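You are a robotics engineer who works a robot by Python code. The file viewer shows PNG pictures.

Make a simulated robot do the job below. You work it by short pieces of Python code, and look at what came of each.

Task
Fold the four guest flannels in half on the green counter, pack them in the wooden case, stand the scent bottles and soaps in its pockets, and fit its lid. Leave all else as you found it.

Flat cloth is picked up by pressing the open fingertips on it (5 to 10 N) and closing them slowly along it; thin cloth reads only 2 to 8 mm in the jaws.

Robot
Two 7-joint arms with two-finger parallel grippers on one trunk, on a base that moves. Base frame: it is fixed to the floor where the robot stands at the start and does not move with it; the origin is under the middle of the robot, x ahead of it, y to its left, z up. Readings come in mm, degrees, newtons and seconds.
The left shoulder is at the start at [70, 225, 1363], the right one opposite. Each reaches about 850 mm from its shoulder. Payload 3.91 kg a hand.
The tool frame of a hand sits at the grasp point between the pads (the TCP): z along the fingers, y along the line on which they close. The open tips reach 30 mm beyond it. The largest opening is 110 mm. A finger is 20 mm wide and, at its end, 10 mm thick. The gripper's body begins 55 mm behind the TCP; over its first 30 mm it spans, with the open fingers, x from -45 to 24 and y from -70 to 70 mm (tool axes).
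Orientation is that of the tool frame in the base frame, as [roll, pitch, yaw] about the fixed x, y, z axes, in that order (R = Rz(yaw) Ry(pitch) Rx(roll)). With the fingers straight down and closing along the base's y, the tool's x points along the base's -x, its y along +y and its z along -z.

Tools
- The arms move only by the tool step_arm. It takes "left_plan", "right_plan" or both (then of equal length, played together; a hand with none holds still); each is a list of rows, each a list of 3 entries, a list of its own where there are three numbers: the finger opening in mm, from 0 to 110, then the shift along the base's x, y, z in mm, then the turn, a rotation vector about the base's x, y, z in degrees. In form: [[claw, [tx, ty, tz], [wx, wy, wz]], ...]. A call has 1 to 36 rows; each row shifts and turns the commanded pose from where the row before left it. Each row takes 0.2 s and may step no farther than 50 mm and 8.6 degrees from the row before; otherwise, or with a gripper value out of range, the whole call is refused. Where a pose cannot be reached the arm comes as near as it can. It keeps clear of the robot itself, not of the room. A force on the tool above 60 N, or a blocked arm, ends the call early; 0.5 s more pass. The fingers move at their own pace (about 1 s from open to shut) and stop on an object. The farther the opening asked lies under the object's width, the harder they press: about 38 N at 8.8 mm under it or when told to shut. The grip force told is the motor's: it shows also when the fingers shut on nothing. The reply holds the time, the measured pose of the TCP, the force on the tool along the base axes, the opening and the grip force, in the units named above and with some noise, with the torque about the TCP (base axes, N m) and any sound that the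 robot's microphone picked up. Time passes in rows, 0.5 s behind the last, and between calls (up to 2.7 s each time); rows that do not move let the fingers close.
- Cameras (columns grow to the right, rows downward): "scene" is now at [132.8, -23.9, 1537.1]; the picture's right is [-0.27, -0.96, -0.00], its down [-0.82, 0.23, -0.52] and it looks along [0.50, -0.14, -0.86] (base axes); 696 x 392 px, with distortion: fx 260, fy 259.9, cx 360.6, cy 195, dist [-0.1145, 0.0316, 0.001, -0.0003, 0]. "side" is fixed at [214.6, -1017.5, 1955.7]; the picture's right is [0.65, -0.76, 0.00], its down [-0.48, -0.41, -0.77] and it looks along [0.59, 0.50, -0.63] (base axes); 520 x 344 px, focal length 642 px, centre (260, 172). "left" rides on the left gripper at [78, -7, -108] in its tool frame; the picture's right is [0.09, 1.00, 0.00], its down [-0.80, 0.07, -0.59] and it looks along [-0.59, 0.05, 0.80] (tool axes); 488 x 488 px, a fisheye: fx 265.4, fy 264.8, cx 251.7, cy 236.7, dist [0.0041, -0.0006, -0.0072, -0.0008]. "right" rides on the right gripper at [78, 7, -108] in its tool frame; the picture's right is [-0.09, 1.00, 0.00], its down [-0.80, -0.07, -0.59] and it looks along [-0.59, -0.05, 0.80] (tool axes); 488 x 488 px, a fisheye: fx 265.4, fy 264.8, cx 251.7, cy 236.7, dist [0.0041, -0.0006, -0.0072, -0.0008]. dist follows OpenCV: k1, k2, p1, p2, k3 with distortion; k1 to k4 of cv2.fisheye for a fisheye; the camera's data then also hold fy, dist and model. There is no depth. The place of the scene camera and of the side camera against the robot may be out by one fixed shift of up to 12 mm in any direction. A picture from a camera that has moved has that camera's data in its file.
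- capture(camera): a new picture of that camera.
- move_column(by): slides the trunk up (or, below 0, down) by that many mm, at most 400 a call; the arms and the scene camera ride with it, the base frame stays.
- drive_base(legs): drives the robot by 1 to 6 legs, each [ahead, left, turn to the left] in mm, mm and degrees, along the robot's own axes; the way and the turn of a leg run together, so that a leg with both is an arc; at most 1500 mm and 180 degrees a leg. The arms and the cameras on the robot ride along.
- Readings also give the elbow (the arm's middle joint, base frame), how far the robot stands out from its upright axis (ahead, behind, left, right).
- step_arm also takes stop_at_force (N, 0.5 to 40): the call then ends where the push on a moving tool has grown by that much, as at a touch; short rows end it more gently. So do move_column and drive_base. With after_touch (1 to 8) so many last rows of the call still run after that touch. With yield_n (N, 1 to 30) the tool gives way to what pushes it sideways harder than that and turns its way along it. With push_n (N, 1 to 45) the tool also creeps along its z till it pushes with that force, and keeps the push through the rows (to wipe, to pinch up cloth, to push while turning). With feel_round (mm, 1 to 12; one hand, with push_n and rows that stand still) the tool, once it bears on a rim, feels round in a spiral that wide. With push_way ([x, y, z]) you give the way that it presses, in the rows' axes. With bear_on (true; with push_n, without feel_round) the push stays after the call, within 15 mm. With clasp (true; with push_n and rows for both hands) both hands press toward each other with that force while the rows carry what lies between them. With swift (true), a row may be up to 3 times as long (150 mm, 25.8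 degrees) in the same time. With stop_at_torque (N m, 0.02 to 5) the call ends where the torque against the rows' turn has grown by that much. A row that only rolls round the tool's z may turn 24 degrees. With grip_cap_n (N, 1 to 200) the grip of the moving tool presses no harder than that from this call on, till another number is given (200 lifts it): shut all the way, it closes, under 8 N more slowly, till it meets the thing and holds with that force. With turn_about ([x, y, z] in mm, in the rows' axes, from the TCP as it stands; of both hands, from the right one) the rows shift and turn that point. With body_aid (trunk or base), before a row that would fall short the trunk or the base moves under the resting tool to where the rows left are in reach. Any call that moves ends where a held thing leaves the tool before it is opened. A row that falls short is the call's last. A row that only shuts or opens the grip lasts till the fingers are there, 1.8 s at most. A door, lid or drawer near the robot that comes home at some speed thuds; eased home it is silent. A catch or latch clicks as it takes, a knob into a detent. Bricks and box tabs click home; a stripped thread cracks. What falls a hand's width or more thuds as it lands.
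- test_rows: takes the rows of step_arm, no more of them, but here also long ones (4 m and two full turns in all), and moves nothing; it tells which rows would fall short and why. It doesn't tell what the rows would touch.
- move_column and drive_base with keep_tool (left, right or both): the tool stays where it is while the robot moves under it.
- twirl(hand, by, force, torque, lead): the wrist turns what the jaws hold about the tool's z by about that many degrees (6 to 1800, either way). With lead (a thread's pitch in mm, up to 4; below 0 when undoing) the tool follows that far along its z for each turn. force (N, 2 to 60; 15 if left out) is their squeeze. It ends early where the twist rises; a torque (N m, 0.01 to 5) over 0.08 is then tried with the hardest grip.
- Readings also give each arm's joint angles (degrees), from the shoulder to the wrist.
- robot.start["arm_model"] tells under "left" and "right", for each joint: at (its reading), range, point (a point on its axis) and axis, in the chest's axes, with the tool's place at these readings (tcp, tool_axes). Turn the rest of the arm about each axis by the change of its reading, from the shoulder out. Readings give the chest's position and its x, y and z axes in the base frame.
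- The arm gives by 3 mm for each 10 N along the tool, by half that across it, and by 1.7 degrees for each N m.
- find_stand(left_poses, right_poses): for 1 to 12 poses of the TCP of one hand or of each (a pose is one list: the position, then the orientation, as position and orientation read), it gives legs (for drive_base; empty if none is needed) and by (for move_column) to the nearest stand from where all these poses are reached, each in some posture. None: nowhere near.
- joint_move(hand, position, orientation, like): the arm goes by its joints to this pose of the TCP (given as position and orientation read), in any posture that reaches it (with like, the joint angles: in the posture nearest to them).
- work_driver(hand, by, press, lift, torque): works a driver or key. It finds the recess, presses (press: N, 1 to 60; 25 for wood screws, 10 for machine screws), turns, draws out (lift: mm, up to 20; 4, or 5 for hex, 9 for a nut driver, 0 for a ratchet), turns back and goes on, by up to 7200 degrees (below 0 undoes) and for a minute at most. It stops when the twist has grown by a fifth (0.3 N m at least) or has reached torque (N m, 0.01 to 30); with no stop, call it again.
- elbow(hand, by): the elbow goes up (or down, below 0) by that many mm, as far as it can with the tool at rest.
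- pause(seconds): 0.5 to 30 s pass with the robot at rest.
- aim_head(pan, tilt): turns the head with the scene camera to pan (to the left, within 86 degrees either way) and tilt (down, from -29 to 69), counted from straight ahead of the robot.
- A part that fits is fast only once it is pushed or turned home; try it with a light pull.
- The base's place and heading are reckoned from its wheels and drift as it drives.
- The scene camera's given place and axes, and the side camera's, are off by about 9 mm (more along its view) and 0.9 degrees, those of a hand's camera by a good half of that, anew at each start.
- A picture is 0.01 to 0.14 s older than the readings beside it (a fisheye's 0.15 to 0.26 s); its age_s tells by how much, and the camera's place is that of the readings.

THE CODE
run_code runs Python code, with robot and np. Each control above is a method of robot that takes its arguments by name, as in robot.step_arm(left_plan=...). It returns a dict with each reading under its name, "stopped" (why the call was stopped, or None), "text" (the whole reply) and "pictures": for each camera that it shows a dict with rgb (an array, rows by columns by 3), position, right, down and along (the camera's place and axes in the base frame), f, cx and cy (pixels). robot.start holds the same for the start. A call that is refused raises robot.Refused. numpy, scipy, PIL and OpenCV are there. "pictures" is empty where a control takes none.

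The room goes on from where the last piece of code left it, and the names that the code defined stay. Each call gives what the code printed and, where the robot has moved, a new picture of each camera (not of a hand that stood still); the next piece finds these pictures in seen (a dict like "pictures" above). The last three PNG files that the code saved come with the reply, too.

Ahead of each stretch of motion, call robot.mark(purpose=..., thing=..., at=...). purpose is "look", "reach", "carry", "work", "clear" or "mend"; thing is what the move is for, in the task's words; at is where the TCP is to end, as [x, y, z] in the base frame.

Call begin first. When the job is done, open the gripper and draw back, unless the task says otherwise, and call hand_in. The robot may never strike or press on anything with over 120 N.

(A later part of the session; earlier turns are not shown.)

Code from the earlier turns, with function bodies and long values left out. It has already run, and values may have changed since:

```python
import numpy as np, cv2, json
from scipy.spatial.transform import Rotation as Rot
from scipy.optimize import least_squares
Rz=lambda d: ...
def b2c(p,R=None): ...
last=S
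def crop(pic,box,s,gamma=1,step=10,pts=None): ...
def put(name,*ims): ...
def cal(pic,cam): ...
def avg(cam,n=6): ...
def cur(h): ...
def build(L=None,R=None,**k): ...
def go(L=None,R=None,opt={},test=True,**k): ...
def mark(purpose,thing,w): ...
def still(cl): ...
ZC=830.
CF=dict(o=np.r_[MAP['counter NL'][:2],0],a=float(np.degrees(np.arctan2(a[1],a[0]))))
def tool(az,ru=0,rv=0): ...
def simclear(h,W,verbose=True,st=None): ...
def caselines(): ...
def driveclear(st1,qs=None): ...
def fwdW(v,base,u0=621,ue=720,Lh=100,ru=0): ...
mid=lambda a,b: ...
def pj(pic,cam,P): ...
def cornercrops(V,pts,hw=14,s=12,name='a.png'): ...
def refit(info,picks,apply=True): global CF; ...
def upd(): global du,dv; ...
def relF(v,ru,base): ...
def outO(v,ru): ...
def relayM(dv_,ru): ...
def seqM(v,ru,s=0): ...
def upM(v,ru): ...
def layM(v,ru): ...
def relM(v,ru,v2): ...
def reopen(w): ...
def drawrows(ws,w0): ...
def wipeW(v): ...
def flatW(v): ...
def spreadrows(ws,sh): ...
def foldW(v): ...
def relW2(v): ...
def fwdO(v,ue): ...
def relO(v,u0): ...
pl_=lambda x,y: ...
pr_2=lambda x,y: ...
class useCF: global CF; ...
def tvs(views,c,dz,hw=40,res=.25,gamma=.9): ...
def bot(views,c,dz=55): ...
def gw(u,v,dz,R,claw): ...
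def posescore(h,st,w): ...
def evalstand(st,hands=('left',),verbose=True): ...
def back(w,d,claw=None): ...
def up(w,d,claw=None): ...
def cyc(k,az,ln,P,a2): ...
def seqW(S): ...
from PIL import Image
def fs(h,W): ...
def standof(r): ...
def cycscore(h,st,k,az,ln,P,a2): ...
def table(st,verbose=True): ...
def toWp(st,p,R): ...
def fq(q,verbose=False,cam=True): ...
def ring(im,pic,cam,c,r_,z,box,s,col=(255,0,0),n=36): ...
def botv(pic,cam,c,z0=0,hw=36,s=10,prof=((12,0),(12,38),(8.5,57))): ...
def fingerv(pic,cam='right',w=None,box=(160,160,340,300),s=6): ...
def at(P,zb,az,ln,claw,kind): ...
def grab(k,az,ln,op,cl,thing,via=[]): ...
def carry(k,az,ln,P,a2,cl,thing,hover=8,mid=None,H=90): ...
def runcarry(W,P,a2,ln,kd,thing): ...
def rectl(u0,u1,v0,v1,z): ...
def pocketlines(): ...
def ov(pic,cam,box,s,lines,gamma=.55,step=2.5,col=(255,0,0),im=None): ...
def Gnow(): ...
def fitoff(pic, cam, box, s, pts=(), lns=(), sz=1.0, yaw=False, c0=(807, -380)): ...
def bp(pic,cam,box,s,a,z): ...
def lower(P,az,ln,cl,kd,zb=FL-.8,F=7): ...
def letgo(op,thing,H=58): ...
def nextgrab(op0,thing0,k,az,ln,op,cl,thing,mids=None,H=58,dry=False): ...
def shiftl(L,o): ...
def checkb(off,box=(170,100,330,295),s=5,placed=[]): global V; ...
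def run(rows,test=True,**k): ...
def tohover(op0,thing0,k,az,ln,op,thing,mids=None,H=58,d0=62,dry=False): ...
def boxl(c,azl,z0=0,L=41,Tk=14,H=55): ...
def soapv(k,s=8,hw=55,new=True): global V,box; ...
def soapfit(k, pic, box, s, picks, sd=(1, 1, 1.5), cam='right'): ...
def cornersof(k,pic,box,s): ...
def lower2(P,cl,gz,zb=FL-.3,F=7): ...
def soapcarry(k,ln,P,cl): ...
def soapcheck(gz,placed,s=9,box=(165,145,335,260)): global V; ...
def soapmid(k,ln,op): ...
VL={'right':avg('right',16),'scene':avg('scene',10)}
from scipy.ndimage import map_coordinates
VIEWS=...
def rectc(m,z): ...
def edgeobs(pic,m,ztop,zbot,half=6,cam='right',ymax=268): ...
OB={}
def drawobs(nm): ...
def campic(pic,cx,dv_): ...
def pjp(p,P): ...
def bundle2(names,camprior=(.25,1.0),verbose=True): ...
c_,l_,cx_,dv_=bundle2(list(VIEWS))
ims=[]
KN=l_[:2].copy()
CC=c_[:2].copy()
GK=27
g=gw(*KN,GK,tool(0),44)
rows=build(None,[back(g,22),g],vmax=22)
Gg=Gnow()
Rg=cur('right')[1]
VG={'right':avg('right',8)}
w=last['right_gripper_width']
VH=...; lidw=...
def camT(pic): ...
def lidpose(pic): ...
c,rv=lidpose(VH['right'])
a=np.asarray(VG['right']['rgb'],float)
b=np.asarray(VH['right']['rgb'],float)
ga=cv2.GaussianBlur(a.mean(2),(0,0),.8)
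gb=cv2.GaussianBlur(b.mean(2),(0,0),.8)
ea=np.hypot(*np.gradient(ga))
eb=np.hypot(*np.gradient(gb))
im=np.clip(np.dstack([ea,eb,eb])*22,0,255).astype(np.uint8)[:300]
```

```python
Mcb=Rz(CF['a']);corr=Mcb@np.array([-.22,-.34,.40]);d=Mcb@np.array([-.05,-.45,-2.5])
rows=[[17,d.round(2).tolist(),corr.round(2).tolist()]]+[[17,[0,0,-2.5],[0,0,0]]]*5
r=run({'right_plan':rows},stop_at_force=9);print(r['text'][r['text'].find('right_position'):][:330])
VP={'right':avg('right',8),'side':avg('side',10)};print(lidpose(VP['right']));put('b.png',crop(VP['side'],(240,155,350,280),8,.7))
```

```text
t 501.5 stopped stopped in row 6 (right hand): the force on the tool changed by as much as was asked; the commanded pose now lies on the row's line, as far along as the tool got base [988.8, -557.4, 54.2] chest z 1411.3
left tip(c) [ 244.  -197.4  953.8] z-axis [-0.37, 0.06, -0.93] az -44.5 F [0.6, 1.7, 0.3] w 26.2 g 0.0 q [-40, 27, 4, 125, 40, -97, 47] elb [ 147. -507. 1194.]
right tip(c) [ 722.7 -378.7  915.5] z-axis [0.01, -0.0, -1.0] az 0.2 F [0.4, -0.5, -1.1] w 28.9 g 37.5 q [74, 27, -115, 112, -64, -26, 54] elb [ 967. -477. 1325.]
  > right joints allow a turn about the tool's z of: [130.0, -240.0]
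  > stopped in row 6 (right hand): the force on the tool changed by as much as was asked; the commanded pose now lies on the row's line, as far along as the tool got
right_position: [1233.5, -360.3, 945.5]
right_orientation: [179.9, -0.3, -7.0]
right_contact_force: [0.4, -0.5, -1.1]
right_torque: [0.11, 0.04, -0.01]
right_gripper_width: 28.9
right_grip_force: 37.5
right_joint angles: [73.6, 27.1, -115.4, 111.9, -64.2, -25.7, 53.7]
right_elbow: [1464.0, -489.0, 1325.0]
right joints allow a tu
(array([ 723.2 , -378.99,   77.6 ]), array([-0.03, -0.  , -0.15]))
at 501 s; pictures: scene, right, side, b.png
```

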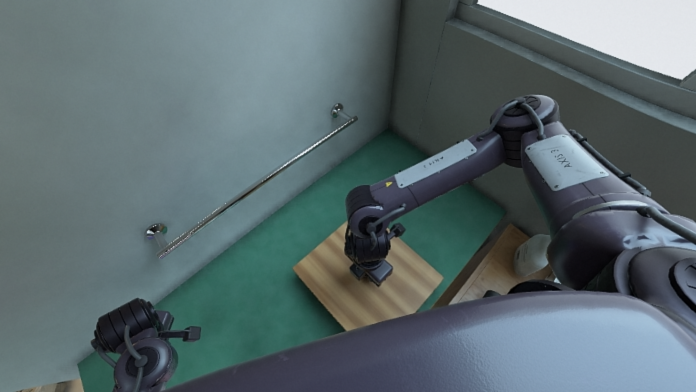

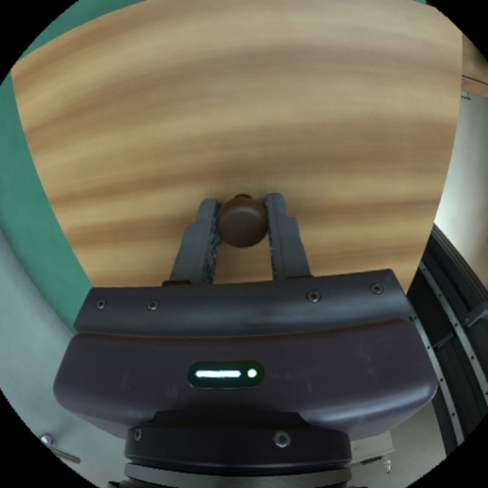

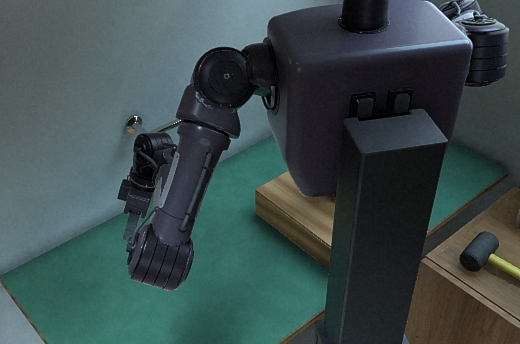

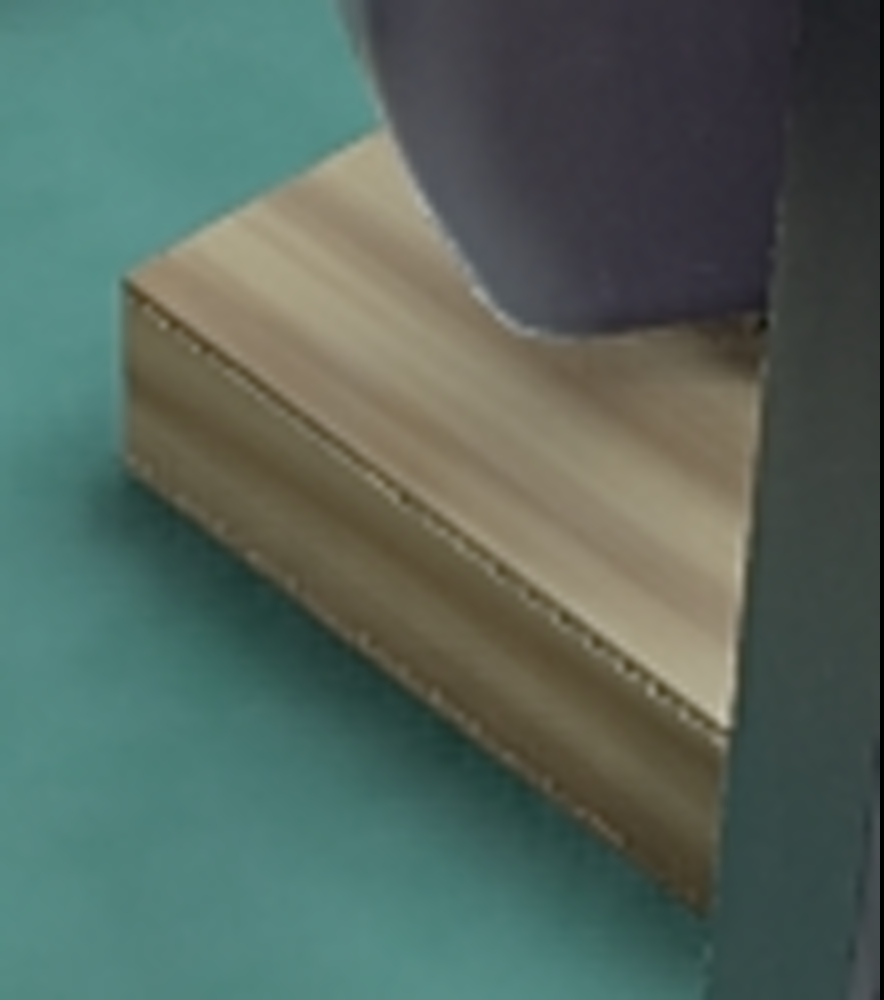

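```python
mark('work','lid',lidw(CC,66))
r=run({'right_plan':still([17]*7)},push_n=35);print(r['text'][r['text'].find('right_position'):])
VP2={'right':avg('right',8),'side':avg('side',12)};print(lidpose(VP2['right']));put('b.png',crop(VP2['side'],(240,155,350,280),8,.7))
```

```text
t 503.2 stopped None base [988.8, -557.4, 54.2] chest z 1411.5
left tip(c) [ 243.6 -198.1  953.8] z-axis [-0.37, 0.06, -0.93] az -44.5 F [0.8, 1.9, 2.0] w 26.2 g 0.1 q [-40, 27, 4, 125, 40, -97, 47] elb [ 146. -506. 1194.]
right tip(c) [ 722.2 -378.7  910. ] z-axis [0.01, 0.0, -1.0] az 0.3 F [1.6, -2.8, 25.9] w 29.0 g 37.7 q [73, 27, -116, 111, -63, -26, 53] elb [ 966. -477. 1322.]
  > right joints allow a turn about the tool's z of: [130.0, -240.0]
right_position: [1233.0, -360.3, 940.0]
right_orientation: [-180.0, -0.3, -6.9]
right_contact_force: [1.6, -2.8, 25.9]
right_mean force: [2.06, -2.83, 22.77]
right_torque: [-0.06, -0.09, -0.02]
right_gripper_width: 29.0
right_grip_force: 37.7
right_joint angles: [72.8, 26.9, -115.6, 110.7, -63.4, -25.9, 52.6]
right_elbow: [1463.0, -489.0, 1322.0]
right joints allow a turn about the tool's z of: [130.0, -240.0]
trunk travel left (down, up): [-907.0, 33.0]
robot x, y, heading: [988.8, -557.4, 54.2]
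stands out: [400.0, 260.0, 440.0, 420.0]
chest position: [990.0, -556.2, 1411.5]
chest axes: [[0.5817, 0.8134, -0.0005], [-0.8134, 0.5817, -0.0008], [-0.0004, 0.0008, 1.0]]
head pan, tilt: [-15.9, 58.7]
(array([ 722.65, -378.87,   72.28]), array([ 0.08, -0.02, -0.08]))
at 503 s; pictures: scene, right, side, b.png
```

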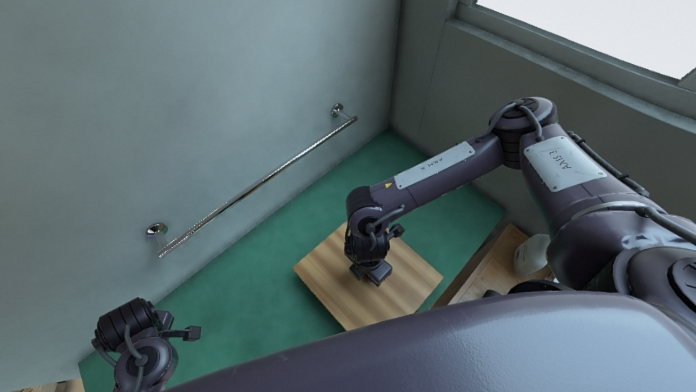

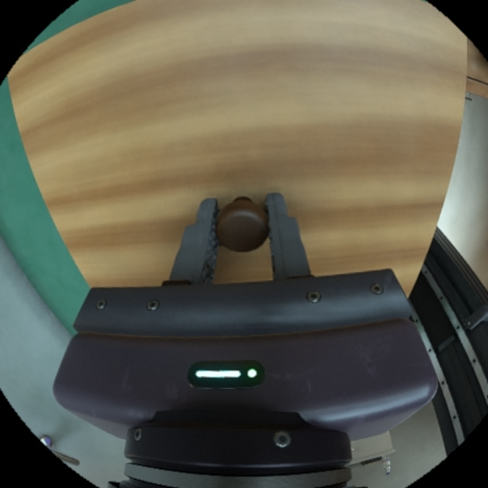

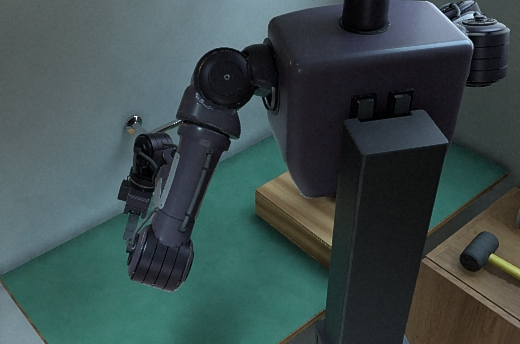

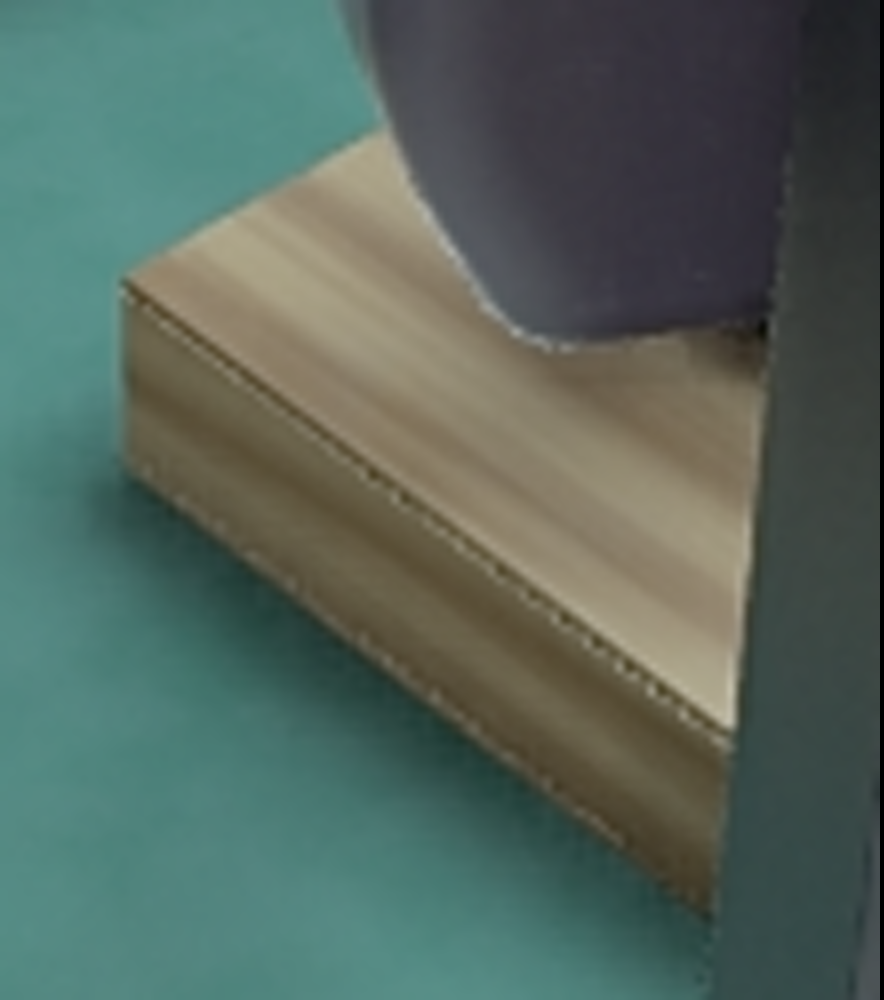

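```python
def lidfit(pic,z0,cam='right',x0=None):
    m=[CC[0],CC[1],c_[2],l_[3],l_[4]];E=edgeobs(pic,m,z0,z0-4,half=7)
    p=campic(pic,cx_,np.zeros(6));k=np.array([e[0] for e in E]);t_=np.array([e[1] for e in E])[:,None]
    return E,p
def edge2(pic,m,z,half=5):
    # any strong edge along the lid's top outline
    rgb=cv2.GaussianBlur(np.asarray(pic['rgb'],np.float32),(0,0),.5);C=rectc(m,z);c0=np.r_[m[:2],z];out=[]
    for k in range(4):
        A,B=C[k],C[(k+1)%4];n3=(A+B)/2-c0;n3/=np.linalg.norm(n3)
        for t_ in np.arange(.02,.985,.012):
            P=A+(B-A)*t_;q,q2,q3=pj(pic,'right',[P,P+(B-A)*.003,P+n3]);tt=q2-q;tt/=np.linalg.norm(tt);n=np.array([-tt[1],tt[0]]);n*=np.sign(n@(q3-q))
            ss=np.arange(-half,half+.01,.25);X=q+ss[:,None]*n
            if X.min()<1 or X[:,0].max()>486 or X[:,1].max()>266 or np.hypot(*(X-[251.7,236.7]).T).max()>287:continue
            v=np.array([map_coordinates(rgb[...,c],X.T[::-1],order=1) for c in range(3)]).T;g=np.linalg.norm(v[6:]-v[:-6],axis=1);i=g.argmax()
            if g[i]<14 or i in(0,len(g)-1):continue
            w=np.clip(g-g[i]*.6,0,None);w[:max(0,i-6)]=0;w[i+7:]=0;out.append((k,t_,True,q+(ss[3:-3]@w/w.sum())*n,n))
    return out
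def lidfit(pic,c,z):
    m=[c[0],c[1],-.2,l_[3],l_[4]];E=edge2(pic,m,z);p=campic(pic,cx_,np.zeros(6));k=np.array([e[0] for e in E]);t_=np.array([e[1] for e in E])[:,None];U=np.array([e[3] for e in E]);N=np.array([e[4] for e in E])
    def res(x):
        C=np.array(rectc([x[0],x[1],x[3],l_[3],l_[4]],x[2]));P=C[k]+(C[(k+1)%4]-C[k])*t_;return ((pjp(p,P)-U)*N).sum(1)
    r=least_squares(res,[c[0],c[1],z,-.2],loss='soft_l1',f_scale=.3);print(r.x,np.bincount(k),'rms',np.median(np.abs(res(r.x))).round(2));return r.x
lidfit(VL['right'],KN,9.8);lidfit(VG['right'],KN,9.8);lidfit(VH['right'],CC,87.9);lidfit(VP['right'],CC,77.6);lidfit(VP2['right'],CC,77.4)
# seam profile in the side camera
def seam(pic):
    rgb=np.asarray(pic['rgb'],float).mean(2);A=np.array([258.,193.]);B=np.array([326.,243.5]);ss=np.arange(-9,9.01,.5)
    return ss,np.mean([map_coordinates(rgb,[p[1]+ss,p[0]+0*ss],order=1) for p in np.linspace(A,B,200)],0)
import matplotlib
for nm,Vv in(('hover',VH),('touch',VP),('press',VP2)):print(nm,seam(Vv['side'])[1].round(0).astype(int).tolist())
```

```text
[1013.86 -386.77    9.3    -0.18] [48 75  0 66] rms 0.04
[1013.87 -387.06    9.81   -0.22] [15 57  0 50] rms 0.05
[ 723.22 -378.37   87.65   -0.57] [15 56  0 50] rms 0.21
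[ 723.23 -379.11   77.55   -0.13] [15 57  0 50] rms 0.08
[ 723.09 -378.86   77.     -0.17] [11 54  0 48] rms 0.07
Traceback (most recent call last):
  File "code225", line 28, in <module>
    import matplotlib
ModuleNotFoundError: No module named 'matplotlib'
at 503 s; pictures: none, as the robot has not moved
```

```python
for nm,Vv in(('hover',VH),('touch',VP),('press',VP2)):print(nm,seam(Vv['side'])[1].round(0).astype(int).tolist())
put('a.png',*[crop(Vv['side'],(250,180,285,220),14,.7) for Vv in(VH,VP,VP2)])
Vn=avg('side',20);put('b.png',crop(Vn,(370,160,480,260),9,.7))
```

```text
hover [97, 98, 99, 100, 103, 105, 104, 97, 84, 69, 54, 40, 27, 17, 12, 11, 12, 15, 24, 40, 57, 66, 65, 62, 58, 56, 54, 52, 51, 49, 48, 48, 47, 47, 47, 47, 48]
touch [96, 97, 98, 99, 98, 98, 98, 97, 98, 98, 100, 102, 105, 106, 100, 84, 67, 58, 61, 68, 71, 68, 62, 58, 57, 55, 54, 52, 51, 49, 48, 48, 47, 47, 47, 48, 49]
press [97, 97, 98, 99, 99, 98, 98, 98, 98, 99, 100, 103, 105, 106, 100, 85, 68, 59, 61, 69, 72, 69, 62, 58, 57, 55, 54, 52, 51, 49, 48, 48, 47, 47, 47, 48, 49]
at 503 s; pictures: a.png, b.png
```

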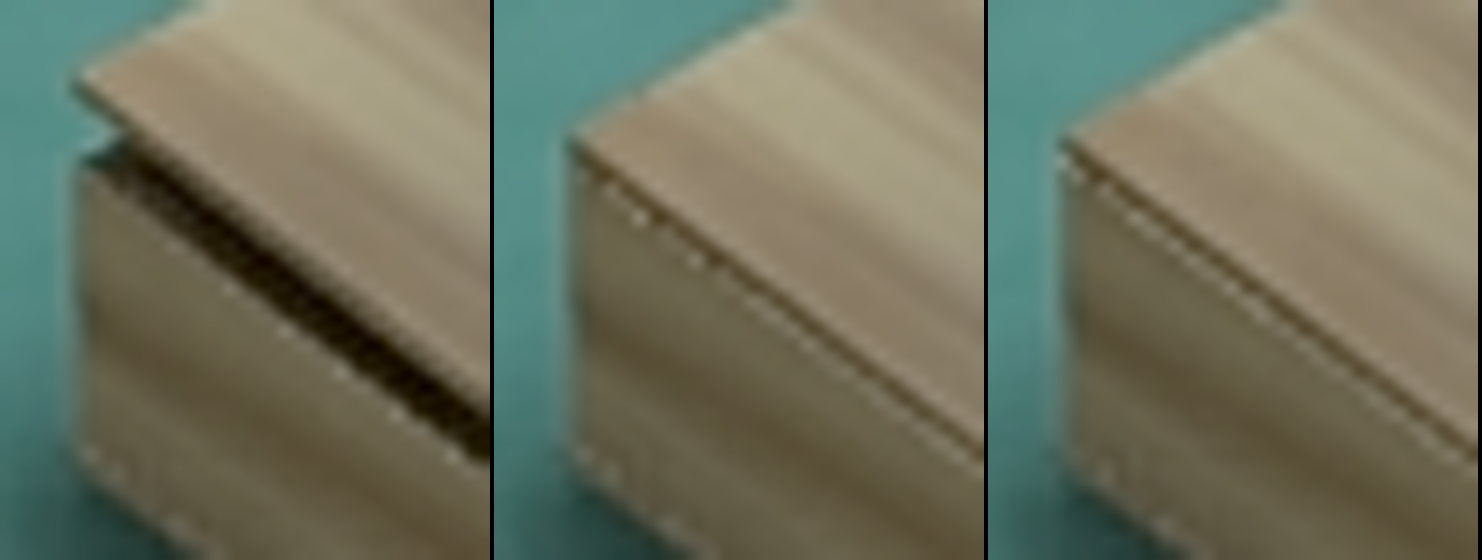

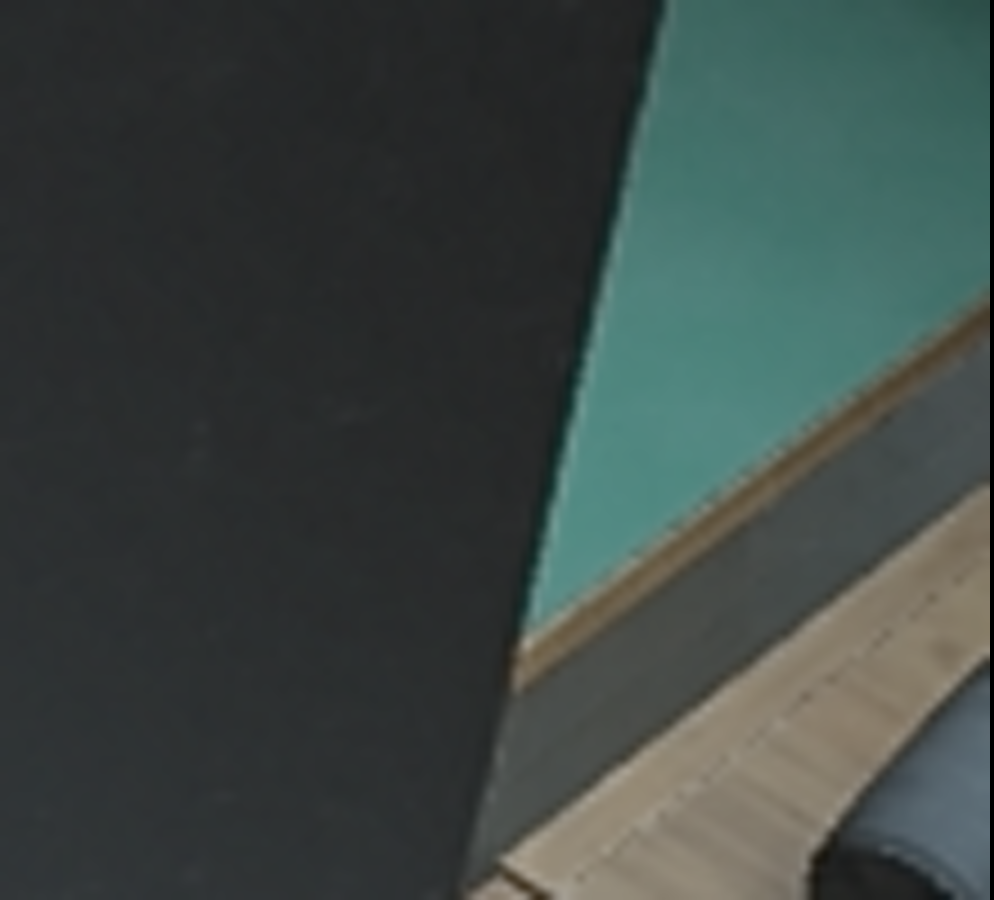

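```python
r=run({'right_plan':still([17]*10)},push_n=42);print(r['text'][r['text'].find('right_position'):][:260]);print([l for l in r['text'].split('\n') if 'sound' in l.lower() or 'click' in l.lower()])
VP3={'right':avg('right',8),'side':avg('side',12)};lidfit(VP3['right'],CC,77);print(seam(VP3['side'])[1].round(0).astype(int).tolist());print(list(r.keys()))
```

```text
t 505.3 stopped None base [988.8, -557.4, 54.2] chest z 1411.5
left tip(c) [ 243.4 -198.7  954.1] z-axis [-0.37, 0.06, -0.93] az -44.5 F [1.3, 1.9, 1.4] w 26.2 g 0.0 q [-40, 27, 4, 125, 40, -97, 47] elb [ 146. -506. 1193.]
right tip(c) [ 722.1 -378.6  909.9] z-axis [0.0, 0.0, -1.0] az 0.3 F [1.0, -5.4, 37.3] w 28.9 g 37.9 q [73, 27, -116, 110, -63, -26, 52] elb [ 966. -477. 1322.]
  > right joints allow a turn about the tool's z of: [130.0, -240.0]
right_position: [1233.0, -360.2, 939.9]
right_orientation: [-180.0, -0.2, -6.9]
right_contact_force: [1.0, -5.4, 37.3]
right_mean force: [1.96, -4.58, 37.62]
right_torque: [-0.14, -0.04, -0.08]
right_gripper_width: 28.9
right_grip_force: 37.9
right_joint angle
[]
[ 723.09 -379.04   77.61   -0.19] [11 54  0 48] rms 0.09
[97, 98, 99, 99, 99, 99, 98, 98, 98, 99, 100, 103, 105, 107, 101, 87, 69, 60, 62, 69, 72, 68, 62, 58, 57, 55, 54, 52, 51, 49, 49, 48, 47, 47, 47, 48, 49]
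['stopped', 'text', 'time_s', 'left_position', 'left_orientation', 'left_contact_force', 'left_mean force', 'left_torque', 'left_gripper_width', 'left_grip_force', 'left_joint angles', 'left_elbow', 'right_position', 'right_orientation', 'right_contact_force', 'right_mean force', 'right_torque', 'right_gripper_width', 'right_grip_force', 'right_joint angles', 'right_elbow', "right joints allow a turn about the tool's z of", 'trunk travel left (down, up)', 'robot x, y, heading', 'stands out', 'chest position', 'chest axes', 'head pan, tilt', 'pictures']
at 505 s; pictures: scene, side
```

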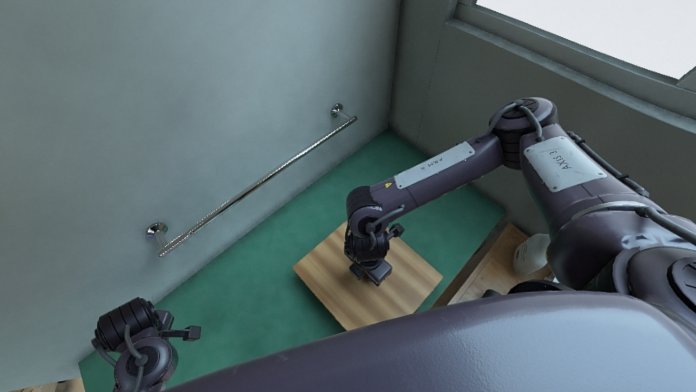

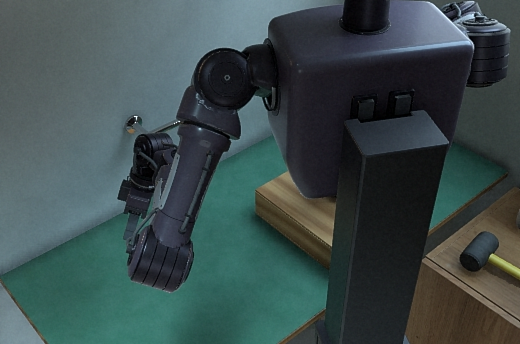

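```python
rr=robot.capture(camera='right');print(list(rr.keys()));print(rr['text'][:900])
```

```text
['stopped', 'text', 'taken', 'pictures']
taken
at 505 s; pictures: none, as the robot has not moved
```

```python
z0=last['right_position'][2]
def pull(dz):
    n=max(1,int(np.ceil(abs(dz)/3)));r=run({'right_plan':[[17,[0,0,round(dz/n,2)],[0,0,0]]]*n+still([17]*3)},test=False)
    F=np.array(r.get('right_mean force',r['right_contact_force']));print('rise',round(r['right_position'][2]-z0,1),'mean force',F);return F[2]
Fz=pull(3)
if Fz>-2 and last['right_position'][2]-z0<2:Fz=pull(min(12,(Fz+9)*.3))
VP4={'right':avg('right',8),'side':avg('side',12)};lidfit(VP4['right'],CC,78);print(seam(VP4['side'])[1].round(0).astype(int).tolist());put('b.png',crop(VP4['side'],(240,155,350,280),8,.7))
```

```text
t 506.2 stopped None base [988.8, -557.4, 54.2] chest z 1411.5
left tip(c) [ 243.6 -198.3  954.3] z-axis [-0.37, 0.06, -0.93] az -44.5 F [0.7, 2.4, 1.2] w 26.2 g 0.0 q [-40, 27, 4, 125, 40, -97, 47] elb [ 146. -506. 1194.]
right tip(c) [ 722.1 -378.6  909.9] z-axis [0.0, 0.0, -1.0] az 0.3 F [2.2, -3.7, 31.4] w 28.9 g 37.8 q [73, 27, -116, 111, -63, -26, 52] elb [ 966. -477. 1322.]
  > right joints allow a turn about the tool's z of: [130.0, -240.0]
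rise 0.0 mean force [ 1.95 -3.62 31.24]
t 507.7 stopped None base [988.8, -557.3, 54.2] chest z 1411.3
left tip(c) [ 243.6 -197.4  954.3] z-axis [-0.37, 0.06, -0.93] az -44.5 F [0.5, 2.2, 1.4] w 26.2 g 0.1 q [-40, 27, 4, 125, 40, -97, 47] elb [ 146. -507. 1194.]
right tip(c) [ 722.7 -378.5  910.2] z-axis [0.0, -0.0, -1.0] az 0.3 F [-1.6, 0.7, -2.3] w 28.9 g 38.2 q [73, 27, -115, 111, -64, -26, 53] elb [ 967. -478. 1322.]
  > right joints allow a turn about the tool's z of: [130.0, -240.0]
rise 0.3 mean force [-1.53  0.53 -2.46]
[ 723.55 -379.2    77.71   -0.18] [11 54  0 47] rms 0.1
[97, 98, 99, 99, 98, 98, 98, 98, 98, 100, 102, 104, 106, 104, 93, 74, 58, 51, 52, 59, 65, 65, 62, 59, 57, 55, 54, 52, 51, 49, 49, 48, 47, 47, 47, 48, 49]
at 508 s; pictures: scene, side, b.png
```

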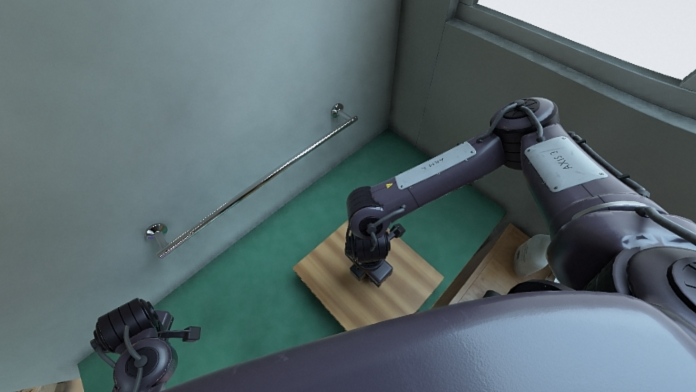

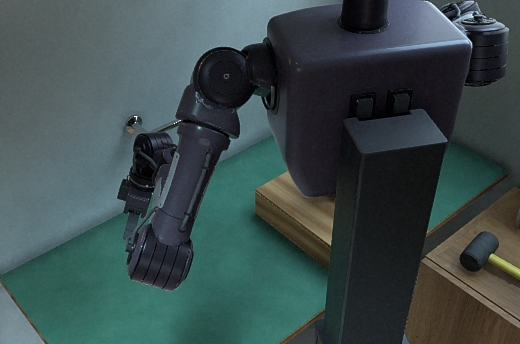

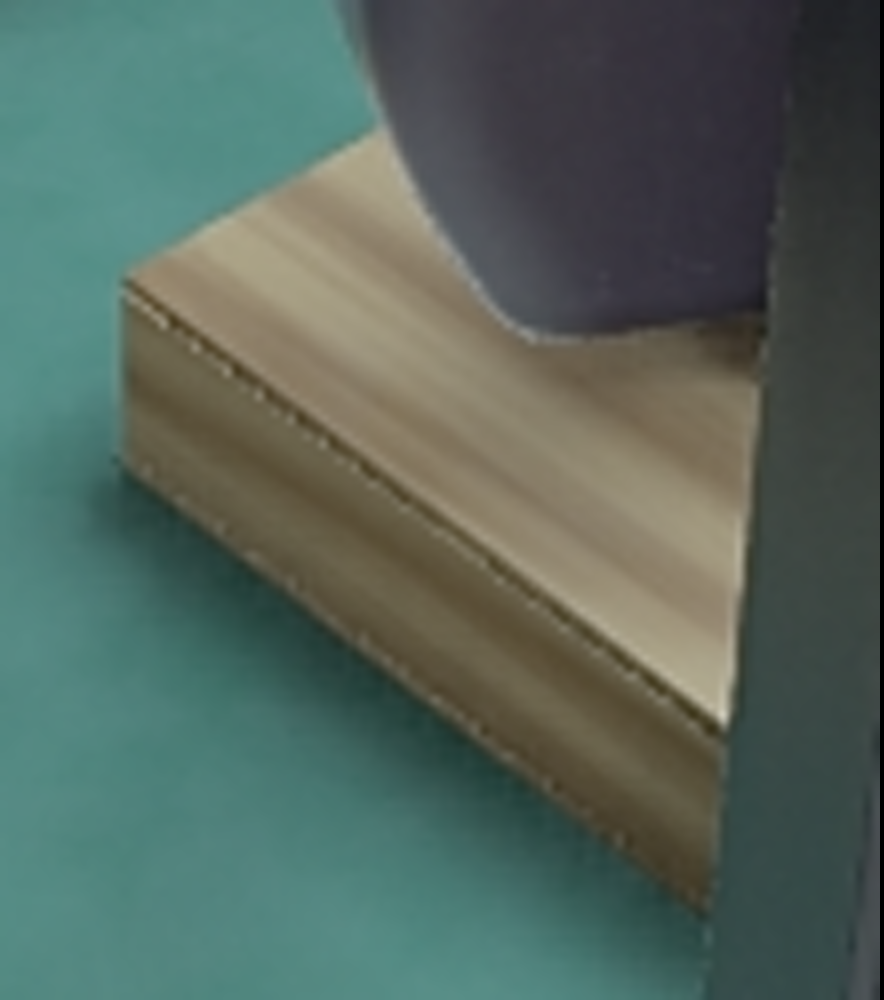

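```python
Fz=pull(3)
VP5={'right':avg('right',8),'side':avg('side',12)};lidfit(VP5['right'],CC,79);print(seam(VP5['side'])[1].round(0).astype(int).tolist());put('b.png',crop(VP5['side'],(240,155,350,280),8,.7))
```

```text
t 508.6 stopped None base [988.8, -557.4, 54.2] chest z 1411.4
left tip(c) [ 243.8 -197.4  954. ] z-axis [-0.37, 0.06, -0.93] az -44.5 F [0.6, 2.3, 1.4] w 26.2 g 0.1 q [-40, 27, 4, 125, 40, -97, 47] elb [ 146. -507. 1194.]
right tip(c) [ 722.7 -379.6  913. ] z-axis [0.0, -0.01, -1.0] az 0.3 F [-0.9, 0.4, -4.3] w 28.9 g 37.3 q [73, 27, -115, 112, -64, -26, 53] elb [ 969. -479. 1323.]
  > right joints allow a turn about the tool's z of: [130.0, -240.0]
rise 3.1 mean force [-0.86  0.47 -4.4 ]
[ 723.32 -380.9    80.42   -0.19] [11 55  0 48] rms 0.13
[98, 98, 98, 98, 98, 98, 98, 99, 101, 104, 106, 105, 96, 79, 62, 48, 35, 26, 26, 39, 56, 65, 65, 61, 58, 56, 54, 52, 50, 49, 49, 48, 48, 47, 47, 47, 48]
at 509 s; pictures: scene, side, b.png
```

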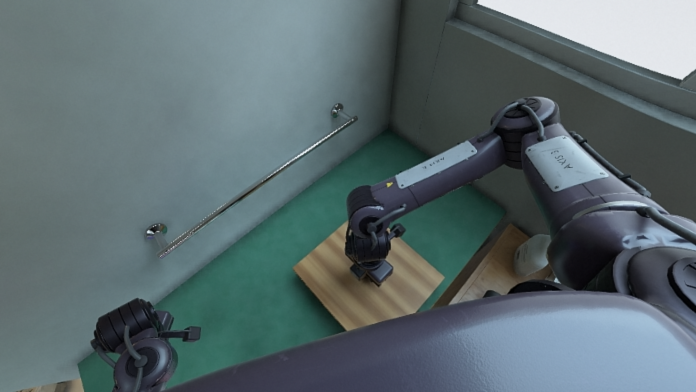

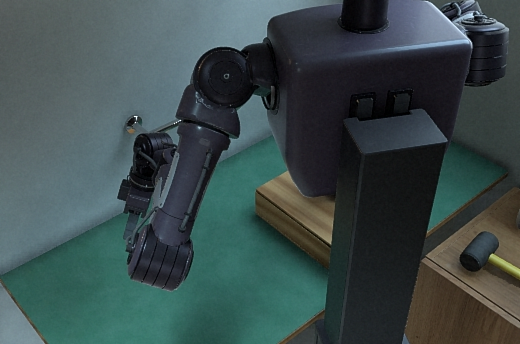

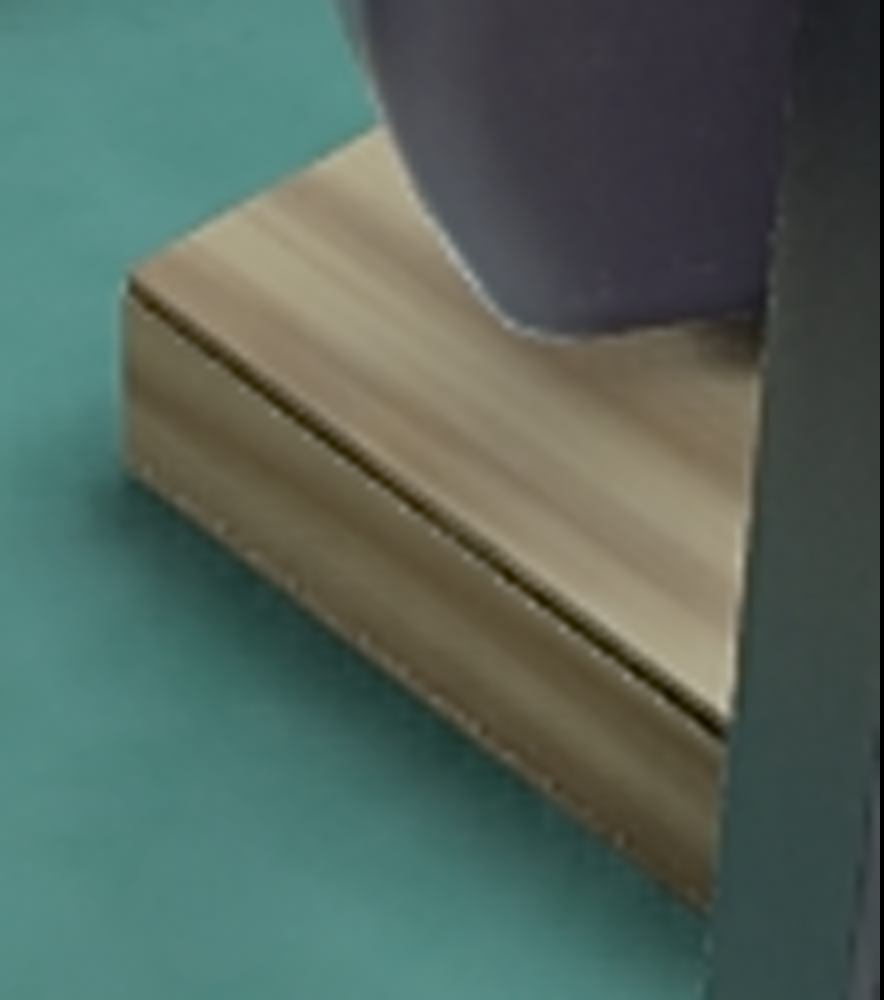

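```python
cpos,rv=lidpose(VP5['right']);print(cpos,rv)
corr=Mcb@np.array([-rv[0],-rv[1],-.25-rv[2]]);print(corr)
# shift of the TCP so that the lid's centre (45 mm under it) ends on the case's centre
rl=np.array([0,0,-42.6]);dl=np.cross(np.radians([-rv[0],-rv[1],0]),rl);sh=np.r_[CC-[723.32,-380.9],0]-dl;print(sh)
d=Mcb@sh
rows=[[17,[0,0,3],[0,0,0]],[17,(d+[0,0,2]).round(2).tolist(),corr.round(2).tolist()],[17,[0,0,0],[0,0,0]],[17,[0,0,-3],[0,0,0]],[17,[0,0,-3],[0,0,0]],[17,[0,0,-2],[0,0,0]]]
mark('work','lid',lidw(CC,63));r=run({'right_plan':rows},test=False)
VP6={'right':avg('right',8)};x=lidfit(VP6['right'],CC,77.8)
if abs(x[0]-CC[0])<1.6 and abs(x[1]-CC[1])<1.6 and x[2]<80:
    r=run({'right_plan':still([17]*6)},test=False,push_n=45,feel_round=2);print(r['text'][r['text'].find('right_position'):])
    VP7={'right':avg('right',8),'side':avg('side',12)};lidfit(VP7['right'],CC,77.4);print(seam(VP7['side'])[1].round(0).astype(int).tolist());put('b.png',crop(VP7['side'],(240,155,350,280),8,.7))
```

```text
[ 723.03 -379.76   75.18] [-0.25  0.23 -0.1 ]
[ 0.22 -0.26 -0.15]
[-0.35  1.6   0.  ]
t 510.1 stopped None base [988.8, -557.4, 54.2] chest z 1411.5
left tip(c) [ 243.8 -198.   953.9] z-axis [-0.37, 0.06, -0.93] az -44.5 F [0.2, 2.1, 1.4] w 26.2 g 0.1 q [-40, 27, 4, 125, 40, -97, 47] elb [ 147. -507. 1194.]
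right tip(c) [ 721.8 -376.7  913.1] z-axis [0.0, 0.02, -1.0] az -0.1 F [-0.7, -2.7, 6.8] w 29.0 g 38.0 q [73, 28, -115, 112, -63, -27, 53] elb [ 969. -480. 1322.]
  > right joints allow a turn about the tool's z of: [130.0, -240.0]
[ 723.81 -375.06   79.84   -0.46] [14 54] rms 0.15
at 510 s; pictures: scene, side
```

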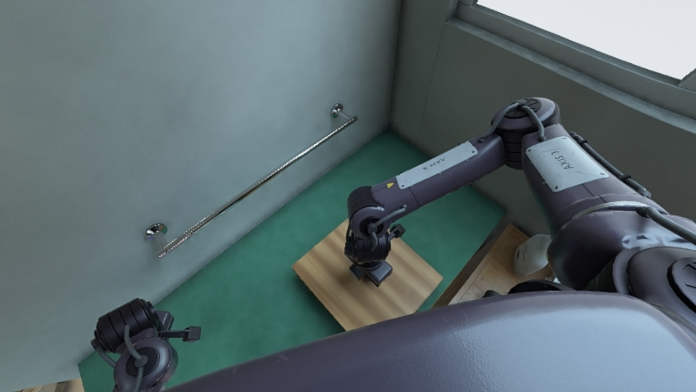

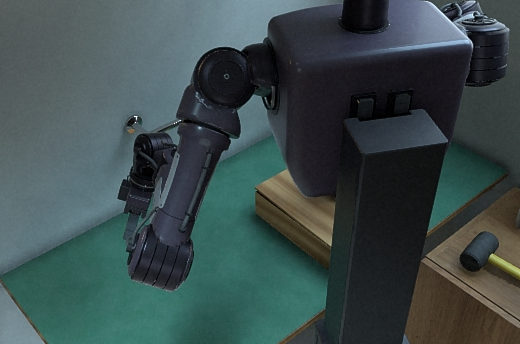

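```python
print(lidpose(VP6['right']))
mark('mend','lid',lidw(CC,63))
d=Mcb@np.array([.5,-1.9,0])
rows=[[17,[0,0,3],[0,0,0]],[17,[0,0,3],[0,0,0]],[17,d.round(2).tolist(),[0,0,.15]],[17,[0,0,0],[0,0,0]],[17,[0,0,-3],[0,0,0]],[17,[0,0,-3],[0,0,0]]]
r=run({'right_plan':rows},test=False)
VP6={'right':avg('right',8),'side':avg('side',12)};x=lidfit(VP6['right'],CC,77.8);print(lidpose(VP6['right']));print(seam(VP6['side'])[1].round(0).astype(int).tolist());put('b.png',crop(VP6['side'],(240,155,350,280),8,.7))
```

```text
(array([ 722.26, -376.84,   75.35]), array([ 1.  ,  0.16, -0.51]))
t 511.6 stopped None base [988.8, -557.4, 54.2] chest z 1411.6
left tip(c) [ 243.6 -197.7  953.9] z-axis [-0.37, 0.06, -0.93] az -44.5 F [0.2, 2.4, 1.1] w 26.2 g 0.0 q [-40, 27, 4, 125, 40, -97, 47] elb [ 147. -507. 1194.]
right tip(c) [ 723.6 -379.   913.1] z-axis [0.01, -0.0, -1.0] az -0.1 F [-0.5, 0.3, 7.7] w 28.9 g 37.9 q [73, 27, -115, 111, -65, -26, 54] elb [ 966. -477. 1322.]
  > right joints allow a turn about the tool's z of: [130.0, -240.0]
[ 724.93 -378.76   81.31   -0.75] [ 4 48  0 49] rms 0.49
(array([ 724.02, -379.22,   75.38]), array([-0.02, -0.54, -0.54]))
[97, 98, 98, 98, 97, 97, 97, 98, 99, 101, 103, 105, 103, 93, 78, 62, 51, 47, 49, 55, 62, 64, 62, 59, 57, 56, 54, 52, 51, 50, 49, 48, 48, 48, 48, 48, 49]
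at 512 s; pictures: scene, side, b.png
```

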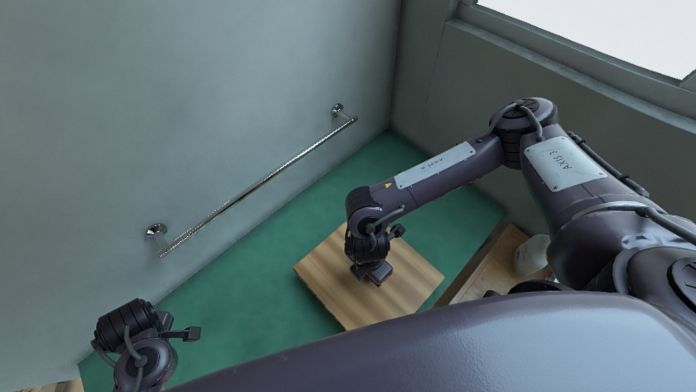

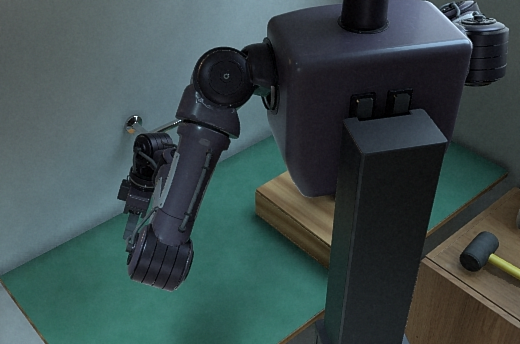

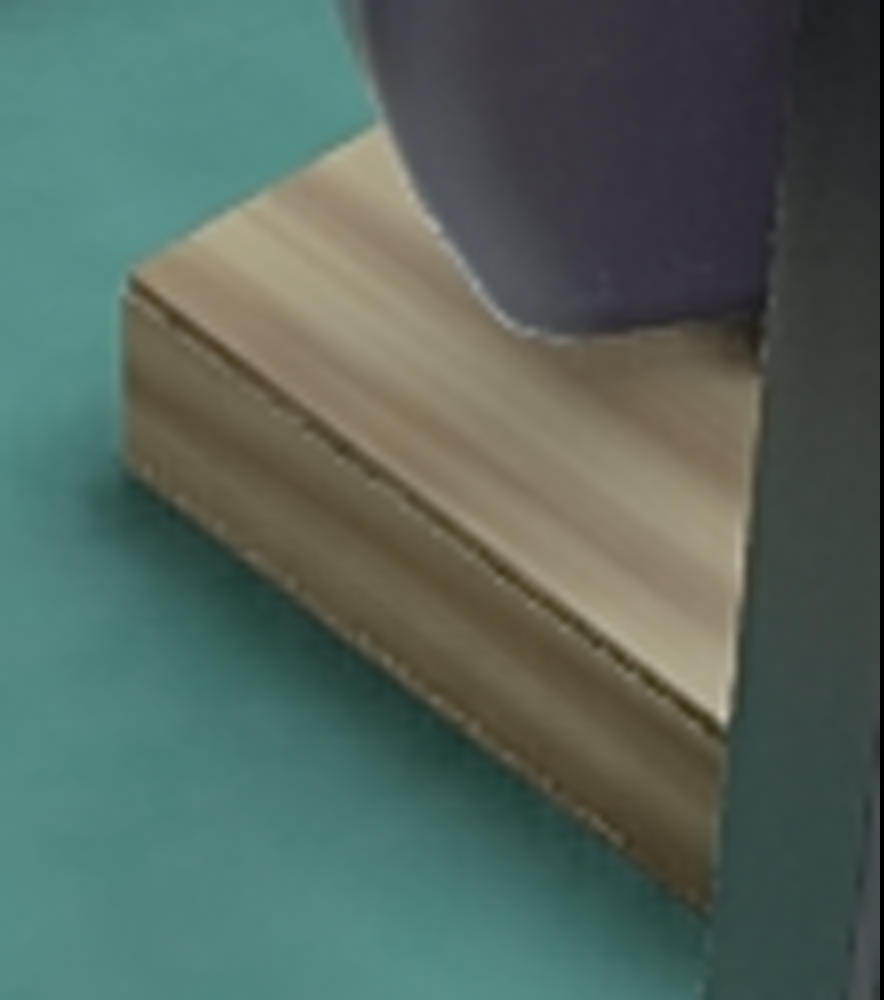

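```python
def lid6(pic,x0,knob=None,it=2):
    p=campic(pic,cx_,np.zeros(6));x=np.array(x0,float)
    def X(x,P):return np.array(P)@Rot.from_rotvec(x[3:],degrees=True).as_matrix().T+x[:3]
    C0=np.array(rectc([0,0,0,l_[3],l_[4]],0))
    E=edge2(pic,[x[0],x[1],x[5],l_[3],l_[4]],x[2],half=8);k=np.array([e[0] for e in E]);t_=np.array([e[1] for e in E])[:,None];U=np.array([e[3] for e in E]);N=np.array([e[4] for e in E])
    def res(x):
        r_=((pjp(p,X(x,C0[k]+(C0[(k+1)%4]-C0[k])*t_))-U)*N).sum(1)
        return r_ if knob is None else np.r_[r_,(X(x,[0,0,23])-knob)*2]
    r=least_squares(res,x,loss='soft_l1',f_scale=.3);print(r.x,np.bincount(k),'med',np.median(np.abs(res(r.x))).round(2));return r.x
def knobat(pic,ref,xref):
    pg,Mg=camT(ref);pn,Mn=camT(pic);return Mn@Mg.T@(np.r_[xref[:2],ZC+xref[2]+23]-pg)+pn-[0,0,ZC]
xs=[723.09,-378.95,77.3]
for nm,pic in(('press',VP3['right']),('unload',VP4['right']),('pull',VP5['right']),('now',VP6['right'])):
    kb=knobat(pic,VP2['right'],[723.09,-378.86,77.0]);print(nm,'knob',kb)
    lid6(pic,[kb[0],kb[1],kb[2]-23,0,0,-.3]);lid6(pic,[kb[0],kb[1],kb[2]-23,0,0,-.3],kb)
def edgeim(a,b):
    ea,eb=[np.hypot(*np.gradient(cv2.GaussianBlur(np.asarray(p['rgb'],float).mean(2),(0,0),.8))) for p in(a,b)]
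    return np.clip(np.dstack([ea,eb,eb])*22,0,255).astype(np.uint8)
Image.fromarray(cv2.resize(edgeim(VP3['right'],VP6['right'])[:300],None,fx=3,fy=3,interpolation=cv2.INTER_CUBIC)).save('a.png')
```

```text
press knob [ 723.1  -378.89   99.97]
[ 723.33 -377.77   77.77   -0.46    0.09   -0.19] [ 7 53  0 46] med 0.07
[ 723.12 -378.92   77.67   -0.04    0.08   -0.19] [ 7 53  0 46] med 0.07
unload knob [ 723.58 -378.7   100.07]
[ 723.82 -377.74   77.89   -0.53    0.1    -0.19] [ 7 53  0 46] med 0.06
[ 723.61 -378.78   77.8    -0.15    0.09   -0.2 ] [ 7 53  0 46] med 0.07
pull knob [ 723.59 -379.59  102.9 ]
[ 723.85 -378.02   80.75   -1.03    0.22   -0.21] [ 6 53  0 45] med 0.06
[ 723.56 -379.76   80.61   -0.4     0.2    -0.21] [ 6 53  0 45] med 0.06
now knob [ 724.21 -379.16  103.1 ]
[ 724.92 -378.18   80.83   -0.38   -1.1    -0.52] [ 9 53  0 46] med 0.05
[ 724.72 -379.18   80.74   -0.02   -1.12   -0.52] [ 9 53  0 46] med 0.05
at 512 s; pictures: a.png
```

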